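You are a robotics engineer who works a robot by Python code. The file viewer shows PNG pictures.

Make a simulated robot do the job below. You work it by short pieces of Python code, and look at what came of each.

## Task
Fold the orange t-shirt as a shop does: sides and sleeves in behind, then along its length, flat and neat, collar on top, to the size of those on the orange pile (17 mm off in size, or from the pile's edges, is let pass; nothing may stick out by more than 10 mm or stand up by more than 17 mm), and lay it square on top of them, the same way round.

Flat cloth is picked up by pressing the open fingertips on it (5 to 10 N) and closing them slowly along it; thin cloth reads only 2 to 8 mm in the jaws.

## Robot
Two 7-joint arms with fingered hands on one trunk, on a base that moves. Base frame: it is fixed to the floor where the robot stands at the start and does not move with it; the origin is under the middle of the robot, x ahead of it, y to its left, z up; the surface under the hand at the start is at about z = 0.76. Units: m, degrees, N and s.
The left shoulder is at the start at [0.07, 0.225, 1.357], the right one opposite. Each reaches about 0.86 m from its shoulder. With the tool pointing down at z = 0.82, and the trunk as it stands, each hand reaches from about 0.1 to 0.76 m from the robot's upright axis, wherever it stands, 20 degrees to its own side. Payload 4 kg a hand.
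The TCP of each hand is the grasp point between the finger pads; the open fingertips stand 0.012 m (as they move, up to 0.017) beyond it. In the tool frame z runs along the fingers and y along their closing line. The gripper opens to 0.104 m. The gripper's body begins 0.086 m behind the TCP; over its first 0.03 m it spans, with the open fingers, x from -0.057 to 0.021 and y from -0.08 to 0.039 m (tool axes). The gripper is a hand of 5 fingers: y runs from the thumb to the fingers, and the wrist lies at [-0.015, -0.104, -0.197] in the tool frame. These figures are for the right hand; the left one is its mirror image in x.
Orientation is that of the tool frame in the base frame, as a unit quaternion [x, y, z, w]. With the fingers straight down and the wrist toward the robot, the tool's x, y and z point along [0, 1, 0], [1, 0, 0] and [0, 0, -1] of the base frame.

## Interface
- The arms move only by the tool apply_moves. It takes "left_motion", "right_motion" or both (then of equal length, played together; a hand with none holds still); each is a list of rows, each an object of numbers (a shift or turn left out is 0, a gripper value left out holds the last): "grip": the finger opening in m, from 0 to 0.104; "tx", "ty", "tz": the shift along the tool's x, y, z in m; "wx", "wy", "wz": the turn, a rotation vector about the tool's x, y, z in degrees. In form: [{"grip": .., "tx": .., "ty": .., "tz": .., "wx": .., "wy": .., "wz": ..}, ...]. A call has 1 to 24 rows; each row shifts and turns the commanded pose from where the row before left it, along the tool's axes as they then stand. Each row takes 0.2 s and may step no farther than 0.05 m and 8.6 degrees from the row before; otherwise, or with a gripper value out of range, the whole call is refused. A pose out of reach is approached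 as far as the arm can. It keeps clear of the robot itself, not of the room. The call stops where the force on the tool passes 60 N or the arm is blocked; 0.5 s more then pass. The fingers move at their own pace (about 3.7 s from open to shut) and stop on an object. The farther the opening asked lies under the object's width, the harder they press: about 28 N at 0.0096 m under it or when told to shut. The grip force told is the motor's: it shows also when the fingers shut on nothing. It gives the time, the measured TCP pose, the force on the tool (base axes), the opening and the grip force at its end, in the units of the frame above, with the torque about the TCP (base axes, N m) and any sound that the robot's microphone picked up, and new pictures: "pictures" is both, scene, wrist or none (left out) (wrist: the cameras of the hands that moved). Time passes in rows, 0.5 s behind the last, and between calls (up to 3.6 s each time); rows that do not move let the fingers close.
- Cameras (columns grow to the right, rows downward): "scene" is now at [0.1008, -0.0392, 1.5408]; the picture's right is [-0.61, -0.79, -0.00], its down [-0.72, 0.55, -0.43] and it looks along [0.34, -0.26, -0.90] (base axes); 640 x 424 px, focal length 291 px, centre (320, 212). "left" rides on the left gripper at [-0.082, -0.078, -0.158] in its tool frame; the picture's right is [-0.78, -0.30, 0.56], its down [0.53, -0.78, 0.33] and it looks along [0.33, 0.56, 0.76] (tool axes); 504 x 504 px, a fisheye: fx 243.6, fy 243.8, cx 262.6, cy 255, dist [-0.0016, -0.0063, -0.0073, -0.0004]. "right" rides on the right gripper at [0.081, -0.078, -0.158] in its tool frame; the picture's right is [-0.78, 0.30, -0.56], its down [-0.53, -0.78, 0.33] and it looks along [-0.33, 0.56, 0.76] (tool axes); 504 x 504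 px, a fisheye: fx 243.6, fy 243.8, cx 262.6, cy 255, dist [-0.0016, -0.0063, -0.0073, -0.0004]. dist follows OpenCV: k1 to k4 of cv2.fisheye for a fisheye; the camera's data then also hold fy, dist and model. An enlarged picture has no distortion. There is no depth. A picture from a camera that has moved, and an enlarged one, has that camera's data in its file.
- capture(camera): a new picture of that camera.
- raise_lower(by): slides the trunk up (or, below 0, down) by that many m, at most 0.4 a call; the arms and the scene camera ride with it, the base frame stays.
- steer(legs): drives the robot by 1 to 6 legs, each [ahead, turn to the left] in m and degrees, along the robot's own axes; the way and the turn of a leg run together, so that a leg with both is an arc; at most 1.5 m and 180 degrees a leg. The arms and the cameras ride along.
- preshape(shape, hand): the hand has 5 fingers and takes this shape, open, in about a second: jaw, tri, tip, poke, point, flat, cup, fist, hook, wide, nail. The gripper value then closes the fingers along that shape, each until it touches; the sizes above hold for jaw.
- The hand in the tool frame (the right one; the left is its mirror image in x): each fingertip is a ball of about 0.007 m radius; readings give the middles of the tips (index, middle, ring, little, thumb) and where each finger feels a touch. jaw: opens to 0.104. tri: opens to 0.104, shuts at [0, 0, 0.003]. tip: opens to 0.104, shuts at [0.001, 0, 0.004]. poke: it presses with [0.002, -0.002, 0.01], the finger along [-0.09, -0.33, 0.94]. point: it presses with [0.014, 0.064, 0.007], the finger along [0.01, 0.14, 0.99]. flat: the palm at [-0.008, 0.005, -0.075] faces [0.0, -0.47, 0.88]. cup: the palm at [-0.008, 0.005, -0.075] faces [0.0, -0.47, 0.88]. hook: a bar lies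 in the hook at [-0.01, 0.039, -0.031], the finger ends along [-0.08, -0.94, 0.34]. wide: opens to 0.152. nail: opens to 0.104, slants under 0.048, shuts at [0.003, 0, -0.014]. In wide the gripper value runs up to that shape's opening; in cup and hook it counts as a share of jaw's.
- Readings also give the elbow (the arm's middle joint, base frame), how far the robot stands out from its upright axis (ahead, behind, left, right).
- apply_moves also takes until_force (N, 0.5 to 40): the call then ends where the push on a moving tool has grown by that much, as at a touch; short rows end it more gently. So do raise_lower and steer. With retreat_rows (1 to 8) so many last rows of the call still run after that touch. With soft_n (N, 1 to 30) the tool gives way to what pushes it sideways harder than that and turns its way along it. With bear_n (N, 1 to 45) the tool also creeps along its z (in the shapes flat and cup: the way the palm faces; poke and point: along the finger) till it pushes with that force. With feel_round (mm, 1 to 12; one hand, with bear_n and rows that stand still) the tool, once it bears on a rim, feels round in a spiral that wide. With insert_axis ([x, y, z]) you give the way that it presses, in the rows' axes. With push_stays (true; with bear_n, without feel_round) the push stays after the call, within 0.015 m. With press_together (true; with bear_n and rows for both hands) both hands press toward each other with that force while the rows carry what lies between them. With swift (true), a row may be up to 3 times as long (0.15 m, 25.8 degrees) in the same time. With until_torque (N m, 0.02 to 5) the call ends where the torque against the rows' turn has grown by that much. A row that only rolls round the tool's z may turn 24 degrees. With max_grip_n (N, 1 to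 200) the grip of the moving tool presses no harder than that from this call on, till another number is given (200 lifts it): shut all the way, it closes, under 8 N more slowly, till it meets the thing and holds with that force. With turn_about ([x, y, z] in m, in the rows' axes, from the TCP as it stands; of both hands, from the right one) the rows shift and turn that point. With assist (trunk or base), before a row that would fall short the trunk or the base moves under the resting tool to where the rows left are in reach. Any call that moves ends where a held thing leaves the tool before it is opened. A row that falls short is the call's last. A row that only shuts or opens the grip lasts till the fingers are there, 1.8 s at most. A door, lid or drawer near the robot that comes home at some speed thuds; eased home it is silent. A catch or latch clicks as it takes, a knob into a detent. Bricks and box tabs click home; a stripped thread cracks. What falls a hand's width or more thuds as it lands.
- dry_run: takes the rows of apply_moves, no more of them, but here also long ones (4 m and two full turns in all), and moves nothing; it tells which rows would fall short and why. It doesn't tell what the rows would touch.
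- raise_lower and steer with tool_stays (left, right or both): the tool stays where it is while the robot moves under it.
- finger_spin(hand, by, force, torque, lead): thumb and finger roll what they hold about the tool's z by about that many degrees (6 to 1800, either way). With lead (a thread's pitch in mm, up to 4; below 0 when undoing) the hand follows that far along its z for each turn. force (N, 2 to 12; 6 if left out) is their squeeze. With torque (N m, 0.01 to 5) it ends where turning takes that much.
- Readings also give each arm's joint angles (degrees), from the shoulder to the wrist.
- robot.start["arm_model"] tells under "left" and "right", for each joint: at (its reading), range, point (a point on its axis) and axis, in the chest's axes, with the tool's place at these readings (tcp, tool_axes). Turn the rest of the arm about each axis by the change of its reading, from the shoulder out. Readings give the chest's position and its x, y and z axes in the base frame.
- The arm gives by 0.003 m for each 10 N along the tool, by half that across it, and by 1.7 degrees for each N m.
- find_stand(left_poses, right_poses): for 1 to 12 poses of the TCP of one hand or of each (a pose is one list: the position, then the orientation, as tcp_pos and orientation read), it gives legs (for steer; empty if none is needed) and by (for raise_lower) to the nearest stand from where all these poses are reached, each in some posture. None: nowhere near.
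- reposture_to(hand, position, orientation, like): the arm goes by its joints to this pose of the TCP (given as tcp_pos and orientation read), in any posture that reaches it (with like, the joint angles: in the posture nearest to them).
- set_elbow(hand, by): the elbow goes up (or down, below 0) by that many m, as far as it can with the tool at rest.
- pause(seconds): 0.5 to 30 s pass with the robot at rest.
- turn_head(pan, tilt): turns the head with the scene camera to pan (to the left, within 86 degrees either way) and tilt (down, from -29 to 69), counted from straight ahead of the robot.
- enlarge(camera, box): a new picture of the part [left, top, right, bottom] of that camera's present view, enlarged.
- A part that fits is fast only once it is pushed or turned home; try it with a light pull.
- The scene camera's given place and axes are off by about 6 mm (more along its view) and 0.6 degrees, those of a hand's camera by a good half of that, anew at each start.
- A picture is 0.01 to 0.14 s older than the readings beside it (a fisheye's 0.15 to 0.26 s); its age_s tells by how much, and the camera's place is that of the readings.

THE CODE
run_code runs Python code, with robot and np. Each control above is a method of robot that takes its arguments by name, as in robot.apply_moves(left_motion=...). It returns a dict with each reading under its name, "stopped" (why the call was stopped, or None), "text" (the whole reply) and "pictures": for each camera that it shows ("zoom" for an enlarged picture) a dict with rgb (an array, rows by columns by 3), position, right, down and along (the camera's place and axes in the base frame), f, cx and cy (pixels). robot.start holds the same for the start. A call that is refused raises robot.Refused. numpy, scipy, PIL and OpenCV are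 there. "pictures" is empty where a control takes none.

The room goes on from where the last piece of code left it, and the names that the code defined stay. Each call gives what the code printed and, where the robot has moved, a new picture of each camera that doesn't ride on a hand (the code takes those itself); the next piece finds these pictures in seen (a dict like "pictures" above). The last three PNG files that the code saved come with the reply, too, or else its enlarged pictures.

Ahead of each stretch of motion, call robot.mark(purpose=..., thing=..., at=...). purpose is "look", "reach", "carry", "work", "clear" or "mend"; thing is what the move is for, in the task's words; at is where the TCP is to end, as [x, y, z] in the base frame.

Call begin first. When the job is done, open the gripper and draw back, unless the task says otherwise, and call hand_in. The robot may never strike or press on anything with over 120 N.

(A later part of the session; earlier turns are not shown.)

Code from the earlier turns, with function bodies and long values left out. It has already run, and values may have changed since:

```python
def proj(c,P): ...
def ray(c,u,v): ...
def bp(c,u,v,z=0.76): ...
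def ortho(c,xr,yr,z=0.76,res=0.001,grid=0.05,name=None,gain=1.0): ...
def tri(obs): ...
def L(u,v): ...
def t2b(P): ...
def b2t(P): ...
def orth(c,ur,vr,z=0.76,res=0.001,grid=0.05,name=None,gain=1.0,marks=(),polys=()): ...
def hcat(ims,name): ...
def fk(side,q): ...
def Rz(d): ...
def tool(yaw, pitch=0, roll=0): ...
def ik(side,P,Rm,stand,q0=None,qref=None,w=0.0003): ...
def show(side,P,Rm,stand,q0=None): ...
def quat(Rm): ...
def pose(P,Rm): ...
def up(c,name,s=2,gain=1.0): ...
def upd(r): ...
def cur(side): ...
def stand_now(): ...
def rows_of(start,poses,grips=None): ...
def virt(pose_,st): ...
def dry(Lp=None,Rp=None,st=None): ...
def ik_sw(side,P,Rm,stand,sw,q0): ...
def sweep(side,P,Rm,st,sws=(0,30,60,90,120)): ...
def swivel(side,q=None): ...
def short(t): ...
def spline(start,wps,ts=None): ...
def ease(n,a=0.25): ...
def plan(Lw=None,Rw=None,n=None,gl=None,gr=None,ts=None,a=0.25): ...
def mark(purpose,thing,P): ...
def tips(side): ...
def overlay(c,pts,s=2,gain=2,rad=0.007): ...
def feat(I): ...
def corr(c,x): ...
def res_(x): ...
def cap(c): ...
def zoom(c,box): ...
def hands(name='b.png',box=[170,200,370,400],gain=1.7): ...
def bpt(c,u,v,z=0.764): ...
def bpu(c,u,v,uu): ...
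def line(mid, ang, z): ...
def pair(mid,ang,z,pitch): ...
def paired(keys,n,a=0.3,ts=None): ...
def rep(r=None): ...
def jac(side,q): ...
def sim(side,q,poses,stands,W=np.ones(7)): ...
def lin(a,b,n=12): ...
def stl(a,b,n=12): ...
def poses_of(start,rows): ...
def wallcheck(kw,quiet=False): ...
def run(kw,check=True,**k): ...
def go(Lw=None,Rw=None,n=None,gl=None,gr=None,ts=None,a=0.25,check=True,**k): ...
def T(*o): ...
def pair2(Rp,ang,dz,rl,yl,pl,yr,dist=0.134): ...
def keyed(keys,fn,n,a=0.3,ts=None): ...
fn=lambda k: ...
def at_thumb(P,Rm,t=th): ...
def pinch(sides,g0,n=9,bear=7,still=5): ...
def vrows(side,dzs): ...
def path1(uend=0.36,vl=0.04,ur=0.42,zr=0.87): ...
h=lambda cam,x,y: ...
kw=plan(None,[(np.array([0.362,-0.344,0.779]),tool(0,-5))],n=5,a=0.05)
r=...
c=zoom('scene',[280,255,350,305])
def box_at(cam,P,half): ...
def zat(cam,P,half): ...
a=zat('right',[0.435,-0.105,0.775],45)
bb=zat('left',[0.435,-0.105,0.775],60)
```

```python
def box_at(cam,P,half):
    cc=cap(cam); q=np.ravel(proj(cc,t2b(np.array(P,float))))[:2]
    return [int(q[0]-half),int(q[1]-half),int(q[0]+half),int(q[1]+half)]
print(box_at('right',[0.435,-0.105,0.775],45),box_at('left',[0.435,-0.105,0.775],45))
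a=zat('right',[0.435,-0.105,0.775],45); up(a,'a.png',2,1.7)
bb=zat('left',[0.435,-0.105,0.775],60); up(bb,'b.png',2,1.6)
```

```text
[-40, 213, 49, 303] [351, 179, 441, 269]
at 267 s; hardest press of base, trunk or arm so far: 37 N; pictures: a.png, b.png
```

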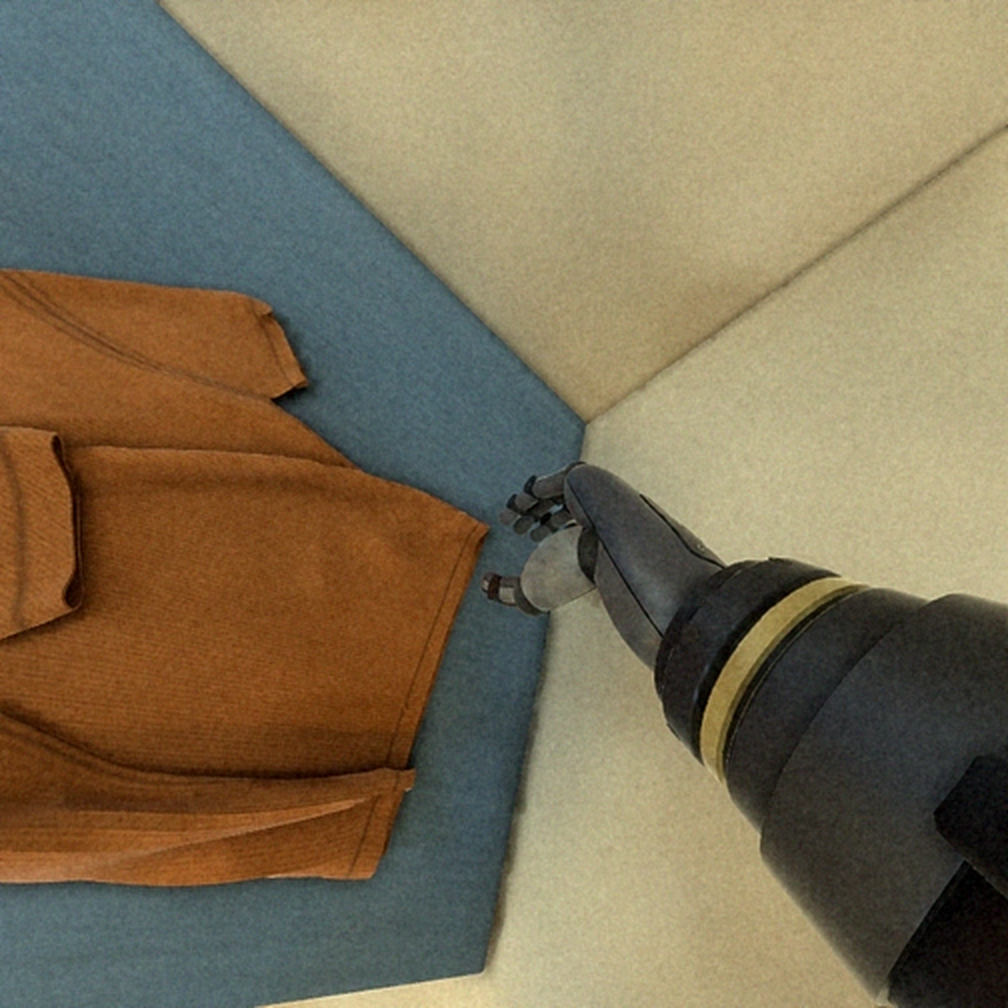

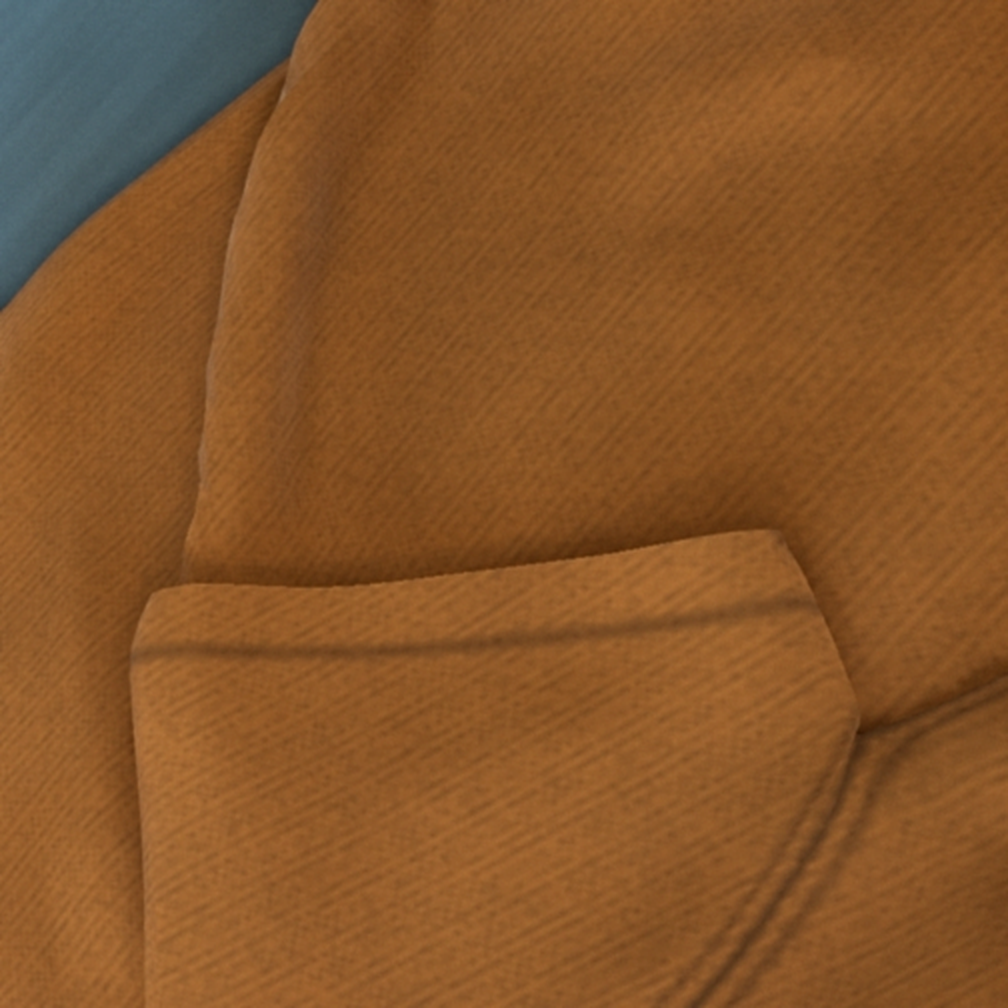

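```python
print('top corner',T(h(a,54,433),h(bb,160,587)))
print('top ply mid',T(h(a,72,510),h(bb,470,568)))
print('low corner top',T(h(a,64,598),h(bb,776,531)))
print('low bottom',bpt(a,76/2,606/2,0.766))
print('ripple at cuff',T(h(a,68,447),h(bb,188,570)))
```

```text
top corner (array([ 0.4656, -0.074 ,  0.778 ]), np.float64(0.157), [[-0.9, 1.9], [-5.3, -2.0]])
top ply mid (array([ 0.4298, -0.1097,  0.7728]), np.float64(0.183), [[-4.3, 6.7], [-21.5, -6.2]])
low corner top (array([ 0.3955, -0.1405,  0.7731]), np.float64(0.211), [[-3.7, 5.6], [-19.6, -3.0]])
low bottom [ 0.3975 -0.1415  0.766 ]
ripple at cuff (array([ 0.4634, -0.0809,  0.776 ]), np.float64(0.162), [[-0.4, 0.9], [-2.5, -0.9]])
at 267 s; hardest press of base, trunk or arm so far: 37 N; pictures: none, as the robot has not moved
```

```python
RL=tool(-15,-6); F0=np.array([0.354,0.012,0.773])
def tcp_for_tip(F,R,g): return F-R@np.array([0.0025,g/2+0.007,0.004])
PL=tcp_for_tip(F0,RL,0.03)
RR=tool(60,-5); PR=np.array([0.528,-0.088,0.774])
Lw=[(PL+[0.02,0.005,0.06],RL),(PL+[0.002,0,0.015],RL),(PL,RL)]
Rw=[(np.array([0.53,-0.16,0.84]),tool(42,0)),(PR+[0,0,0.025],RR),(PR,RR)]
kw=plan(Lw,Rw,n=14,gl=0.03,gr=0.015); print(PL); print(robot.dry_run(**kw)['text'][:300]); print(wallcheck(kw))
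```

```text
[0.3326 0.0151 0.7793]
every row is in reach
left fingertips at the last pose, as now bent (base frame): [[0.339, -0.121, 0.772], [0.348, -0.106, 0.772], [0.358, -0.093, 0.776], [0.37, -0.083, 0.788], [0.293, -0.082, 0.78]]
right fingertips at the last pose, as now bent (base frame): [[0.484, -0.241, 0.766], [0.495, -0.25
  pred elbow min v -0.343 z 0.957, wrist min v -0.346 [ 35.  11. -38.  73.  50. -72. -43.]
True
at 267 s; hardest press of base, trunk or arm so far: 37 N; pictures: scene
```

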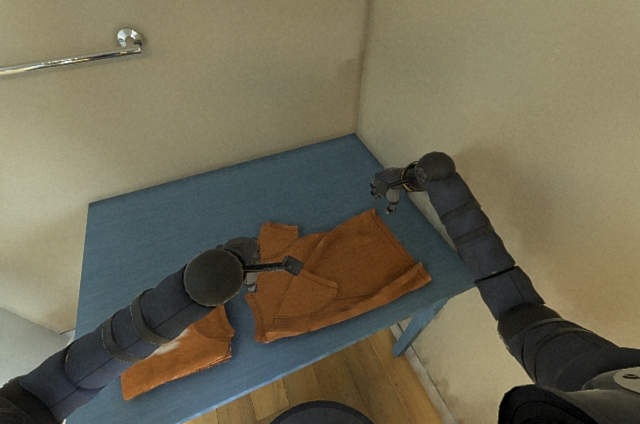

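```python
mark('work','near side of the orange t-shirt',PL)
r=go(Lw,Rw,n=14,gl=0.03,gr=0.015)
r=robot.apply_moves(right_motion=[{'grip':0.015}]*4,bear_n=7,push_stays=True); rep(r)
print(tips('left'))
bb=zoom('left',[200,170,400,380]); up(bb,'a.png',2,1.6)
a=zat('right',[0.345,0.0,0.77],50); up(a,'b.png',2,1.7)
```

```text
pred elbow min v -0.343 z 0.957, wrist min v -0.346 [ 35.  11. -38.  73.  50. -72. -43.]
t 270.1 stopped: None stand [ -0.001   0.064 -13.015   1.219]
  l [0.3325 0.0153 0.78  ] yaw -15.2 tilt 6.0 w 0.03 gf 0.1 F [1.1 0.7 1.3] elb [0.246 0.357 0.928] q [ 18.  24. -70. 122.  -4. -94.  70.]
  r [ 0.529  -0.0878  0.7742] yaw 59.5 tilt 5.0 w 0.0157 gf 0.0 F [-0.7 -1.   2.6] elb [ 0.202 -0.265  0.962] q [ 35.  11. -39.  73.  50. -72. -42.]
  !! hardest press of base, trunk or arm so far: 37 N
t 271.4 stopped: None stand [ -0.002   0.064 -13.015   1.219]
  l [0.3323 0.0155 0.78  ] yaw -15.2 tilt 6.1 w 0.03 gf 0.0 F [1.2 0.8 1.3] elb [0.246 0.357 0.928] q [ 18.  24. -70. 122.  -4. -94.  70.]
  r [ 0.5289 -0.0879  0.7738] yaw 59.5 tilt 4.8 w 0.0157 gf 0.0 F [-1.3 -0.7  6.6] elb [ 0.201 -0.265  0.962] q [ 35.  11. -39.  73.  50. -72. -42.]
  !! hardest press of base, trunk or arm so far: 37 N
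[array([0.3505, 0.0037, 0.773 ]), array([0.3562, 0.0206, 0.7739]), array([0.3615, 0.0358, 0.778 ]), array([0.3685, 0.0512, 0.7889]), array([0.3093, 0.0214, 0.7794])]
at 271 s; hardest press of base, trunk or arm so far: 37 N; pictures: scene, a.png, b.png
```

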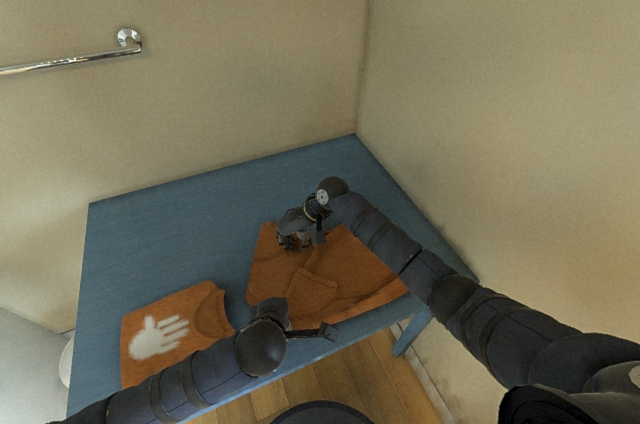

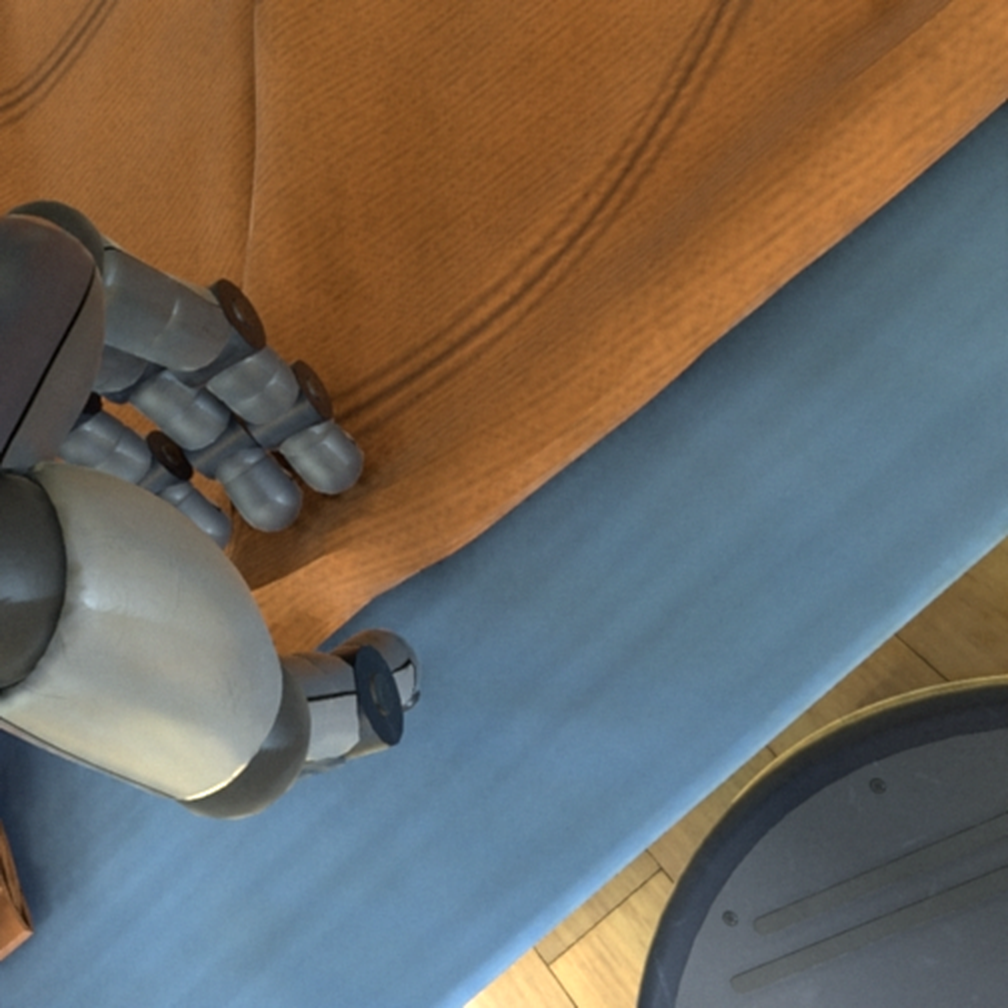

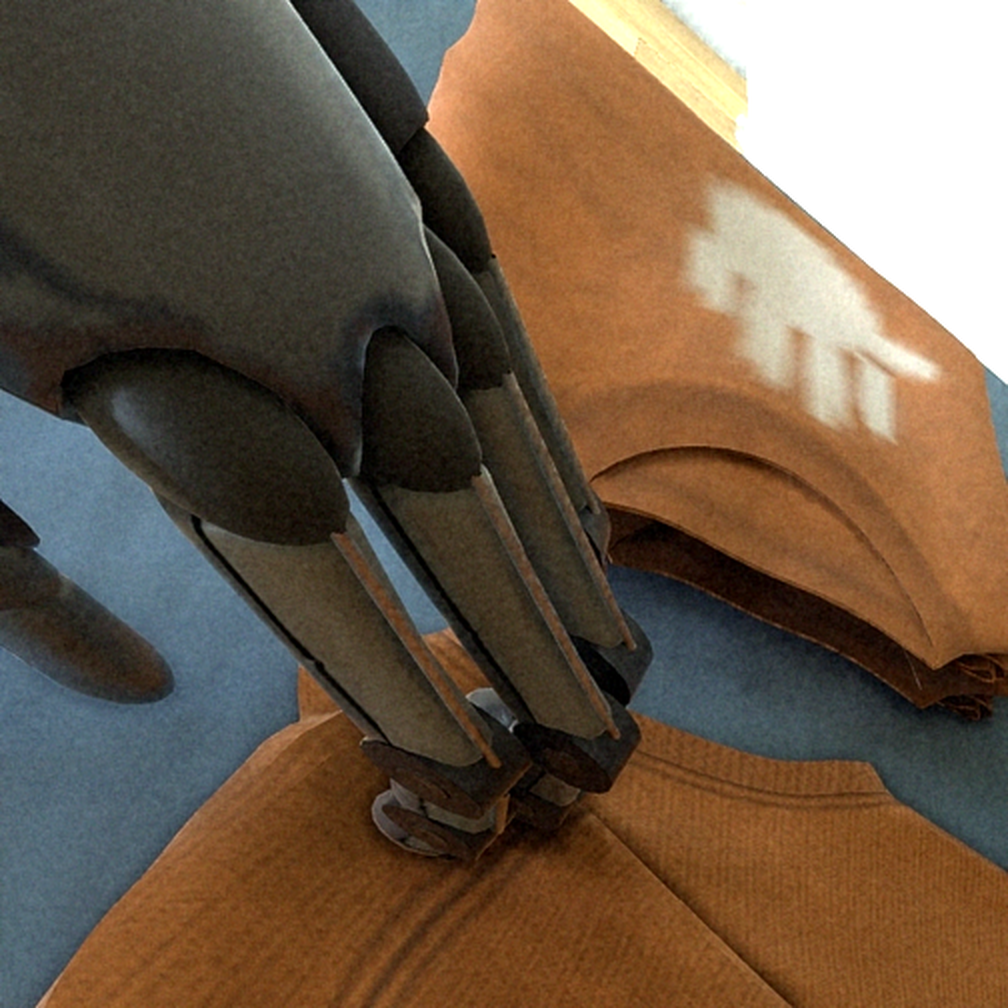

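```python
P0,R0=cur('left')
P1=P0+[-0.031,0.012,-0.0022]
mark('work','near side of the orange t-shirt',P1)
r=go([(P0+[-0.003,0.001,-0.0018],R0),(P1,R0)],None,n=10)
print(tips('left'))
bb=zoom('left',[200,140,430,380]); up(bb,'a.png',2,1.6)
a=zat('right',[0.36,0.0,0.77],70); up(a,'b.png',2,1.7)
c=zoom('scene',[220,160,470,350]); 
o=orth(c,(0.25,0.74),(-0.42,0.16),0.764,0.0004,0.05,'c.png',1.3)
```

```text
t 273.9 stopped: None stand [ -0.002   0.064 -13.015   1.219]
  l [0.3019 0.027  0.7778] yaw -15.2 tilt 5.9 w 0.0308 gf 0.1 F [2.3 0.4 2.5] elb [0.231 0.369 0.926] q [ 16.  26. -73. 126.  -8. -96.  72.]
  r [ 0.5292 -0.0881  0.7743] yaw 59.5 tilt 4.7 w 0.0151 gf 0.0 F [-1.3 -1.3  7.5] elb [ 0.201 -0.265  0.962] q [ 35.  11. -39.  73.  50. -72. -42.]
  !! hardest press of base, trunk or arm so far: 37 N
[array([0.3202, 0.0152, 0.7709]), array([0.3259, 0.0321, 0.7718]), array([0.3312, 0.0473, 0.7759]), array([0.3381, 0.0627, 0.7868]), array([0.279 , 0.0329, 0.7771])]
at 274 s; hardest press of base, trunk or arm so far: 37 N; pictures: scene, a.png, b.png, c.png
```

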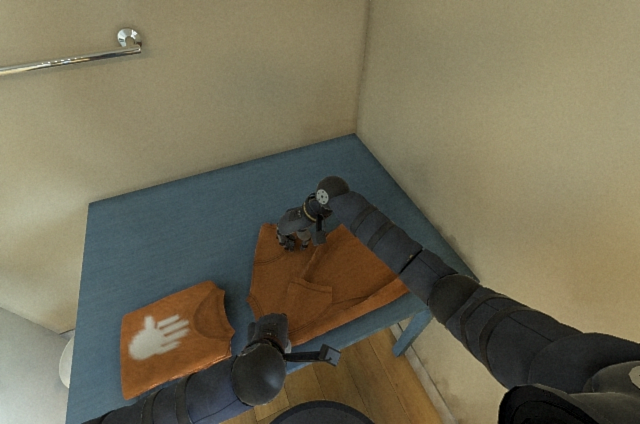

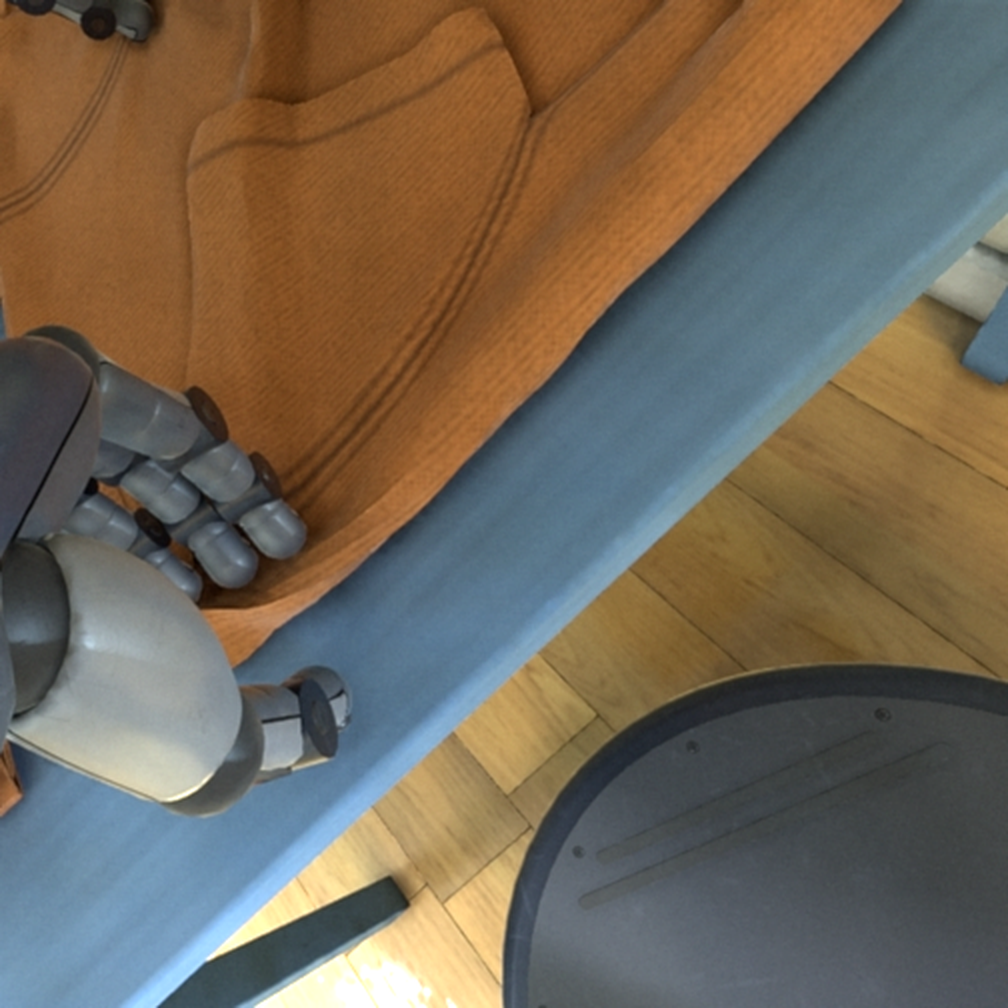

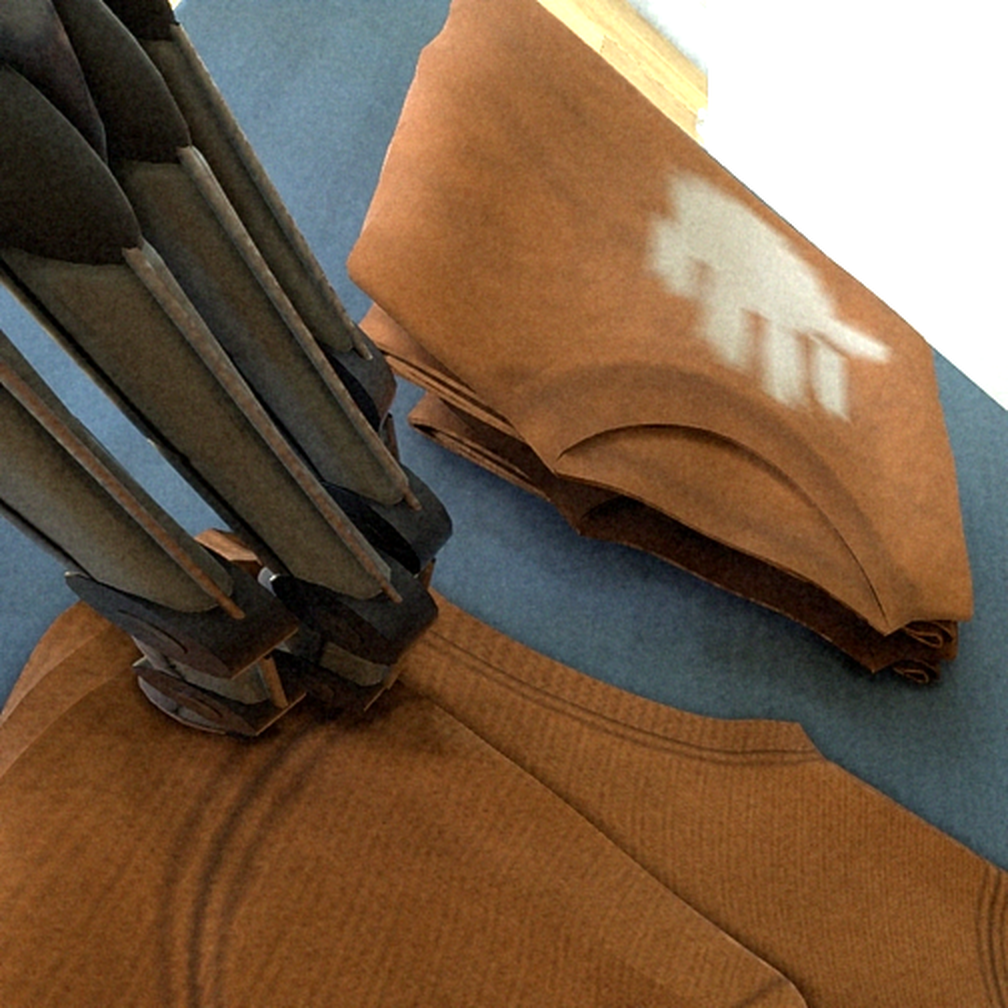

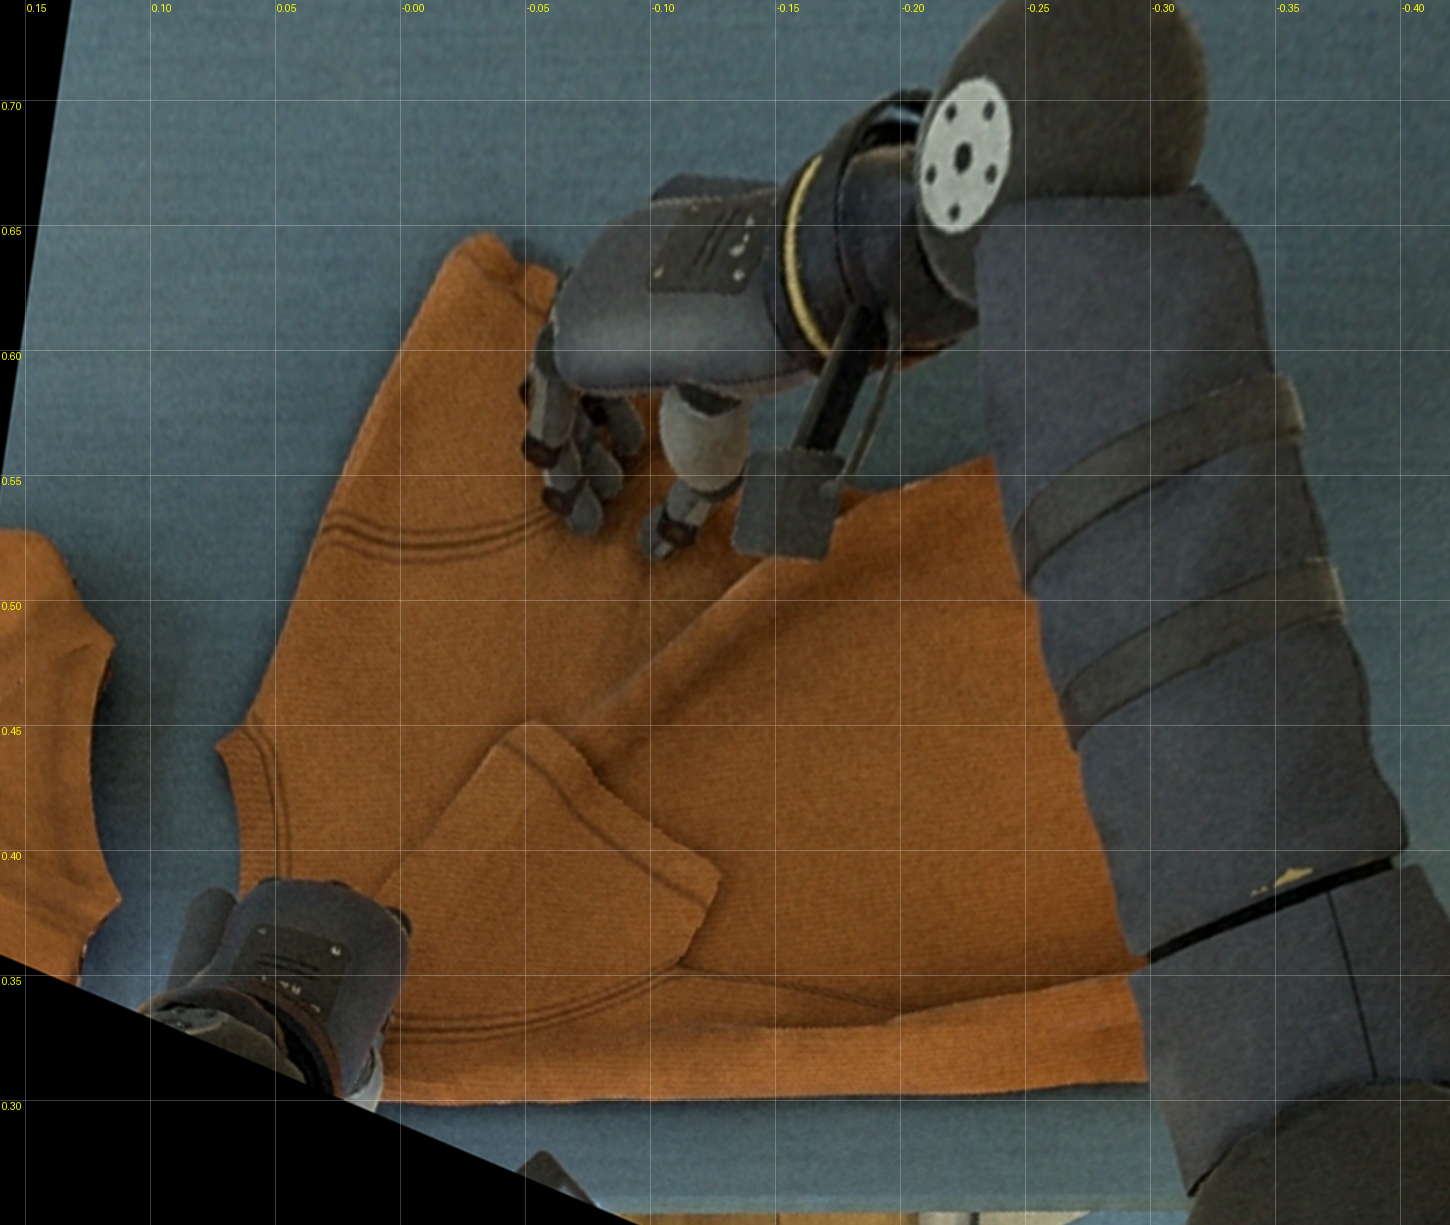

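```python
P0,R0=cur('left'); Q0,S0=cur('right')
mark('work','near side of the orange t-shirt',np.array([0.352,-0.335,0.83]))
Lw=[(P0+[0,0,0.03],R0),(np.array([0.335,-0.04,0.835]),tool(-35,-5)),(np.array([0.342,-0.085,0.825]),tool(-50,-6))]
Rw=[(Q0+[0,0,0.035],S0),(np.array([0.47,-0.23,0.86]),tool(30,0)),(np.array([0.355,-0.338,0.835]),tool(0,0))]
r=go(Lw,Rw,n=14,gl=0.012,gr=0.03)
bb=zoom('left',[200,100,450,370]); up(bb,'a.png',2,1.6)
a=zoom('right',[100,160,340,400]); up(a,'b.png',2,1.7)
c=zoom('scene',[220,160,470,350]); 
o=orth(c,(0.25,0.74),(-0.42,0.16),0.764,0.0004,0.05,'c.png',1.3)
```

```text
pred elbow min v -0.375 z 0.957, wrist min v -0.353 [ -9.  39.   1. 121.  37. -69.   6.]
Traceback (most recent call last):
  File "code125", line 6, in <module>
    r=go(Lw,Rw,n=14,gl=0.012,gr=0.03)
  File "code32", line 20, in go
    return run(plan(Lw,Rw,n,gl,gr,ts,a),check,**k)
  File "code32", line 17, in run
    if not wallcheck(kw):raise RuntimeError('wall')
                         ^^^^^^^^^^^^^^^^^^^^^^^^^^
RuntimeError: wall
at 274 s; hardest press of base, trunk or arm so far: 37 N; pictures: scene
```

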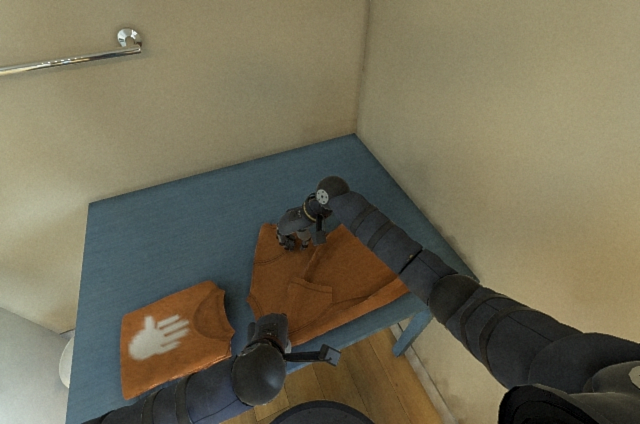

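```python
r=robot.set_elbow(hand='right',by=-0.015); rep(r); print(swivel('right'))
P0,R0=cur('left'); Q0,S0=cur('right')
Rw=[(Q0+[0,0,0.035],S0),(np.array([0.47,-0.23,0.86]),tool(30,0)),(np.array([0.355,-0.338,0.835]),tool(0,0))]
r=go(Lw,Rw,n=14,gl=0.012,gr=0.03)
bb=zoom('left',[200,100,450,370]); up(bb,'a.png',2,1.6)
a=zoom('right',[100,160,340,400]); up(a,'b.png',2,1.7)
c=zoom('scene',[220,160,470,350]); 
o=orth(c,(0.25,0.74),(-0.42,0.16),0.764,0.0004,0.05,'c.png',1.3)
```

```text
t 275.1 stopped: None stand [ -0.002   0.064 -13.01    1.22 ]
  l [0.3011 0.0268 0.7783] yaw -15.1 tilt 5.9 w 0.0286 gf 0.1 F [1.8 1.6 3.6] elb [0.231 0.369 0.927] q [ 15.  26. -73. 126.  -8. -96.  72.]
  r [ 0.5289 -0.0876  0.7744] yaw 59.5 tilt 4.7 w 0.0151 gf 0.1 F [-2.2 -0.5  7.2] elb [ 0.195 -0.235  0.949] q [ 32.   6. -29.  73.  42. -76. -47.]
  !! hardest press of base, trunk or arm so far: 37 N
21.396664168339
  pred elbow min v -0.313 z 0.921, wrist min v -0.353 [ -7.  24.  10. 121.  33. -78.  -8.]
t 278.5 stopped: None stand [ -0.001   0.064 -13.01    1.219]
  l [ 0.3427 -0.0853  0.8234] yaw -49.6 tilt 6.1 w 0.0132 gf 0.1 F [0.5 1.5 0. ] elb [0.312 0.287 0.952] q [ 34.  14. -72. 114.  17. -85.  42.]
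  r [ 0.3559 -0.3388  0.8338] yaw -0.1 tilt 0.6 w 0.0308 gf 0.0 F [ 0.6 -0.6  0.4] elb [-0.05  -0.373  0.966] q [ -9.  40.   1. 121.  37. -69.   6.]
  !! hardest press of base, trunk or arm so far: 37 N
at 278 s; hardest press of base, trunk or arm so far: 37 N; pictures: scene, a.png, b.png, c.png
```

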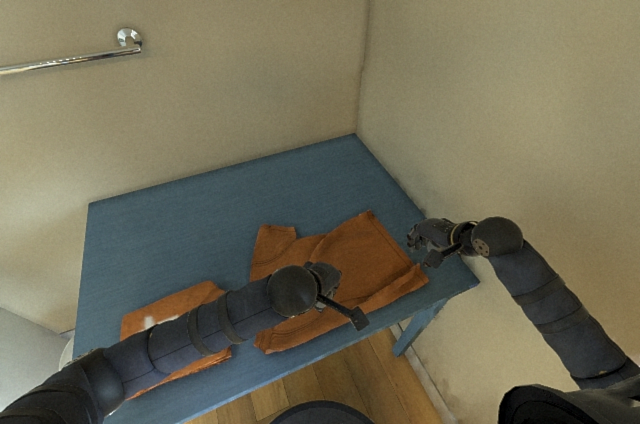

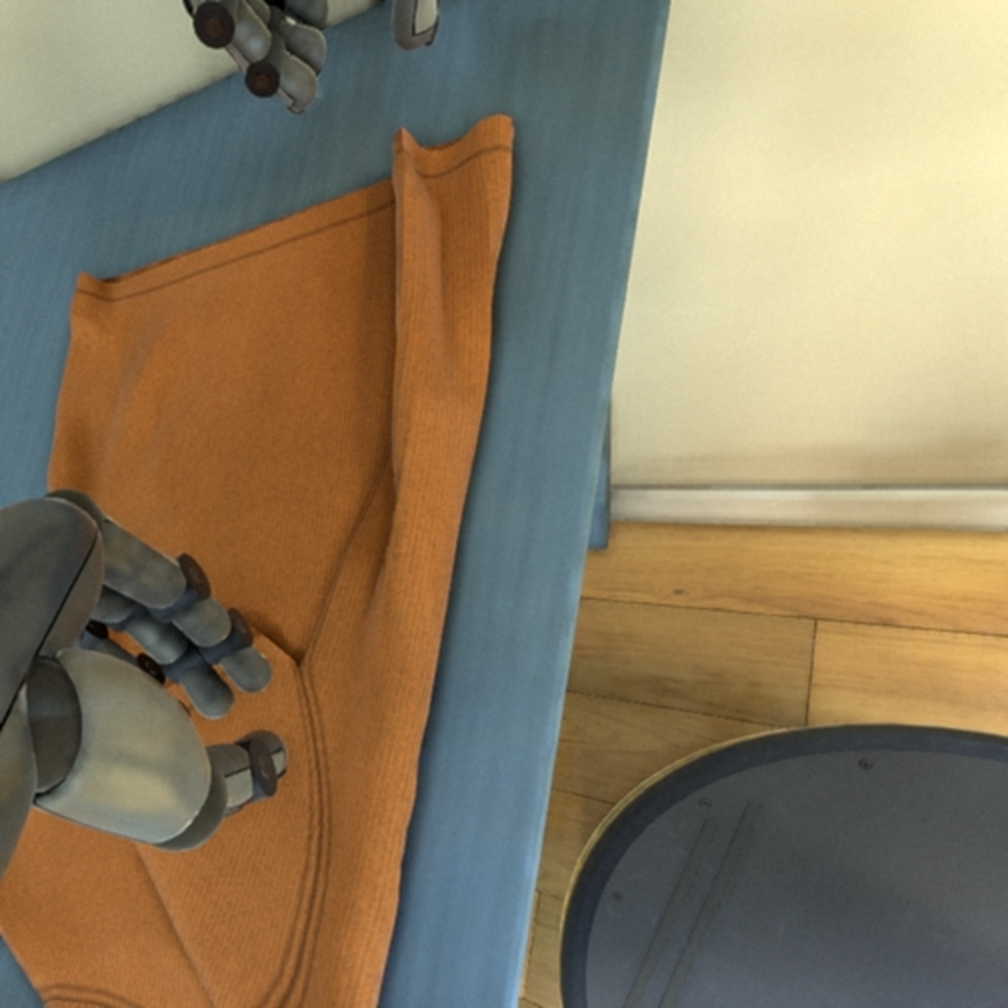

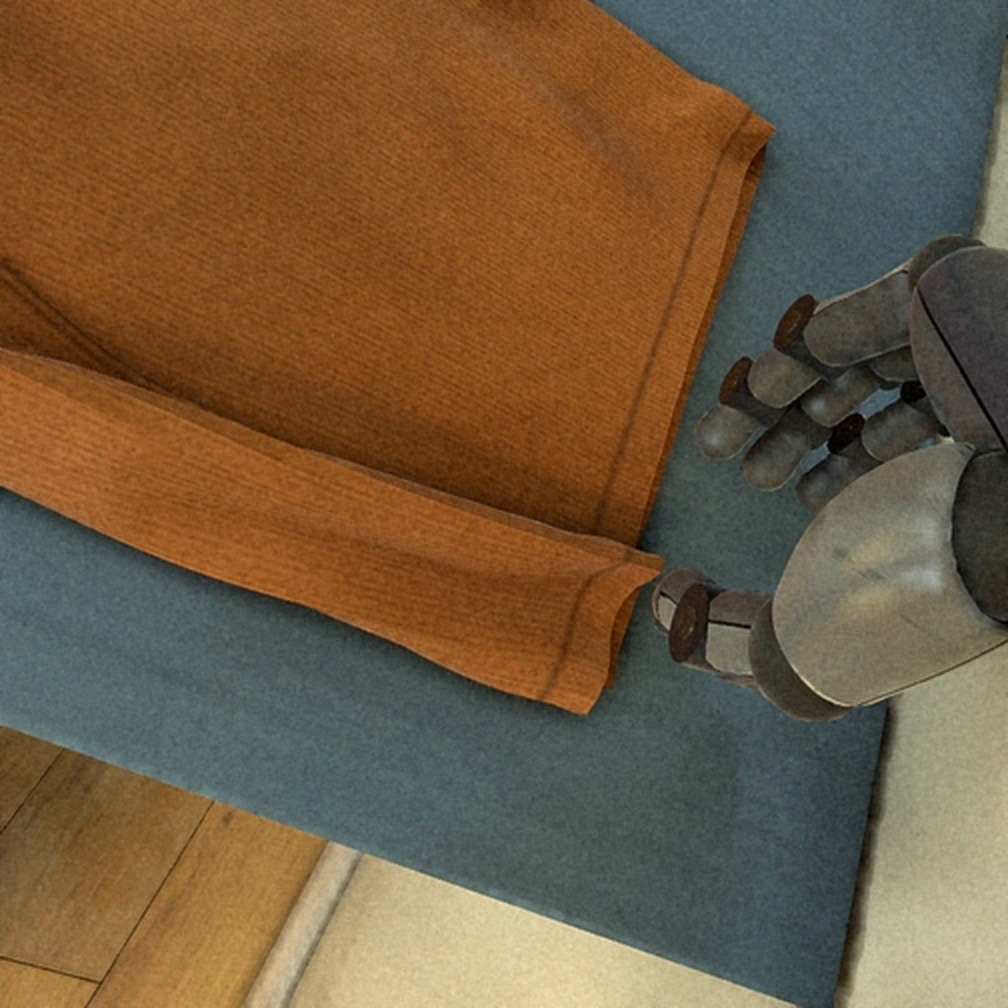

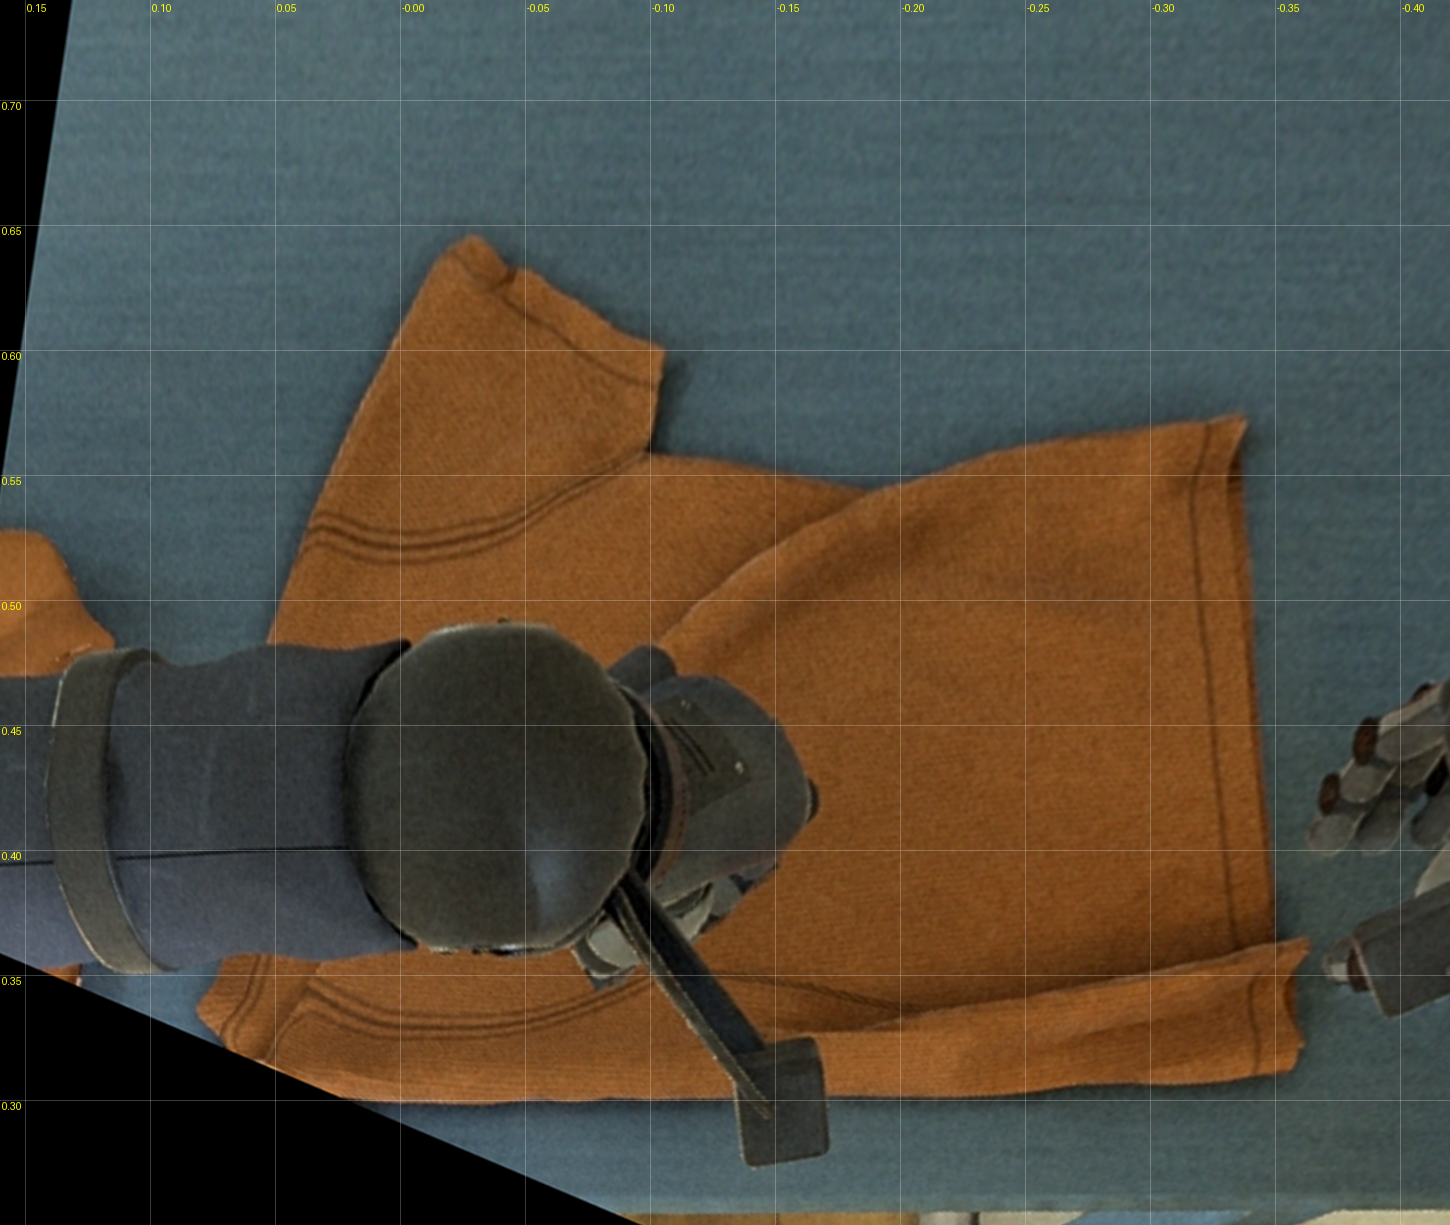

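```python
print('corner',T(h(a,662,557),h(bb,403,130)))
print('corner stitch',T(h(a,622,550),h(bb,403,152)))
print('dip',T(h(a,615,600),h(bb,440,148)))
print('fold top',T(h(a,588,712),h(bb,508,116)))
print('armpit',bpt(bb,302/2,665/2,0.768))
print('seam mid',bpt(bb,385/2,480/2,0.768))
r=robot.set_elbow(hand='right',by=-0.05); rep(r); print(swivel('right'))
```

```text
corner (array([ 0.355 , -0.3526,  0.782 ]), np.float64(0.271), [[-0.7, 2.3], [-1.8, 0.4]])
corner stitch (array([ 0.351 , -0.3386,  0.7832]), np.float64(0.257), [[-0.3, 1.0], [-0.8, 0.2]])
dip (array([ 0.3394, -0.3472,  0.7723]), np.float64(0.267), [[-0.5, 1.8], [-1.4, 0.4]])
fold top (array([ 0.3094, -0.3515,  0.7736]), np.float64(0.273), [[0.5, -2.2], [1.5, -0.7]])
armpit [ 0.3523 -0.1074  0.768 ]
seam mid [ 0.3333 -0.1893  0.768 ]
t 279.5 stopped: None stand [ -0.001   0.064 -13.015   1.22 ]
  l [ 0.3428 -0.0849  0.8234] yaw -49.6 tilt 6.1 w 0.0132 gf 0.0 F [1.1 1.3 0.3] elb [0.312 0.287 0.953] q [ 34.  14. -72. 114.  16. -85.  42.]
  r [ 0.3562 -0.3387  0.834 ] yaw 0.1 tilt 0.5 w 0.0308 gf 0.1 F [-0.6 -0.2  0.6] elb [-0.032 -0.302  0.92 ] q [ -7.  24.  10. 121.  32. -78.  -8.]
  !! hardest press of base, trunk or arm so far: 37 N
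29.886370685244103
at 279 s; hardest press of base, trunk or arm so far: 37 N; pictures: scene
```

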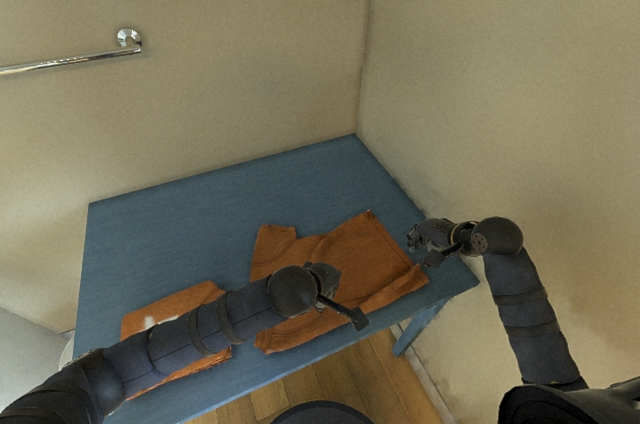

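```python
PL=np.array([0.344,-0.088,0.7752]); PR=np.array([0.353,-0.333,0.7772])
mark('work','near side of the orange t-shirt',PR)
r=go([(PL,tool(-50,-6))],[(PR+[0,-0.002,0.025],tool(0,0)),(PR,tool(0,0))],n=8,gl=0.012,gr=0.028)
kw=plan(None,[(PR+[-0.001,0,0],tool(0,0))],n=5)
for i,row in enumerate(kw['right_motion']): row['grip']=max(0.0,0.028*(1-(i+1)/5))
kw['right_motion']+= [{'grip':0.0}]*3
r=robot.apply_moves(max_grip_n=14,**kw); rep(r)
bb=zoom('left',[240,90,400,300]); up(bb,'a.png',2,1.6)
a=zoom('right',[150,190,330,370]); up(a,'b.png',2,1.9)
```

```text
pred elbow min v -0.300 z 0.915, wrist min v -0.353 [-11.  21.   8. 114.  30. -68. -12.]
t 281.5 stopped: None stand [ -0.001   0.064 -13.01    1.22 ]
  l [ 0.3439 -0.0884  0.7761] yaw -50.2 tilt 5.9 w 0.0132 gf 0.0 F [0.8 2.  2.8] elb [0.298 0.294 0.944] q [ 30.  15. -74. 107.  14. -77.  42.]
  r [ 0.3528 -0.3338  0.7772] yaw 0.1 tilt 0.1 w 0.0297 gf 0.1 F [-0.5 -0.5  2.1] elb [-0.049 -0.279  0.914] q [-11.  21.   8. 114.  30. -68. -12.]
  !! hardest press of base, trunk or arm so far: 37 N
t 283.8 stopped: None stand [ -0.001   0.064 -13.015   1.22 ]
  l [ 0.3437 -0.0885  0.7764] yaw -50.2 tilt 5.8 w 0.0132 gf 0.1 F [0.9 2.2 3.2] elb [0.298 0.294 0.944] q [ 30.  15. -74. 108.  14. -77.  42.]
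  r [ 0.3521 -0.3324  0.7772] yaw 0.1 tilt 0.1 w 0.007 gf 14.1 F [-0.6  0.3  1.9] elb [-0.05  -0.279  0.914] q [-11.  21.   8. 114.  30. -68. -12.]
  !! hardest press of base, trunk or arm so far: 37 N
at 284 s; hardest press of base, trunk or arm so far: 37 N; pictures: scene, a.png, b.png
```

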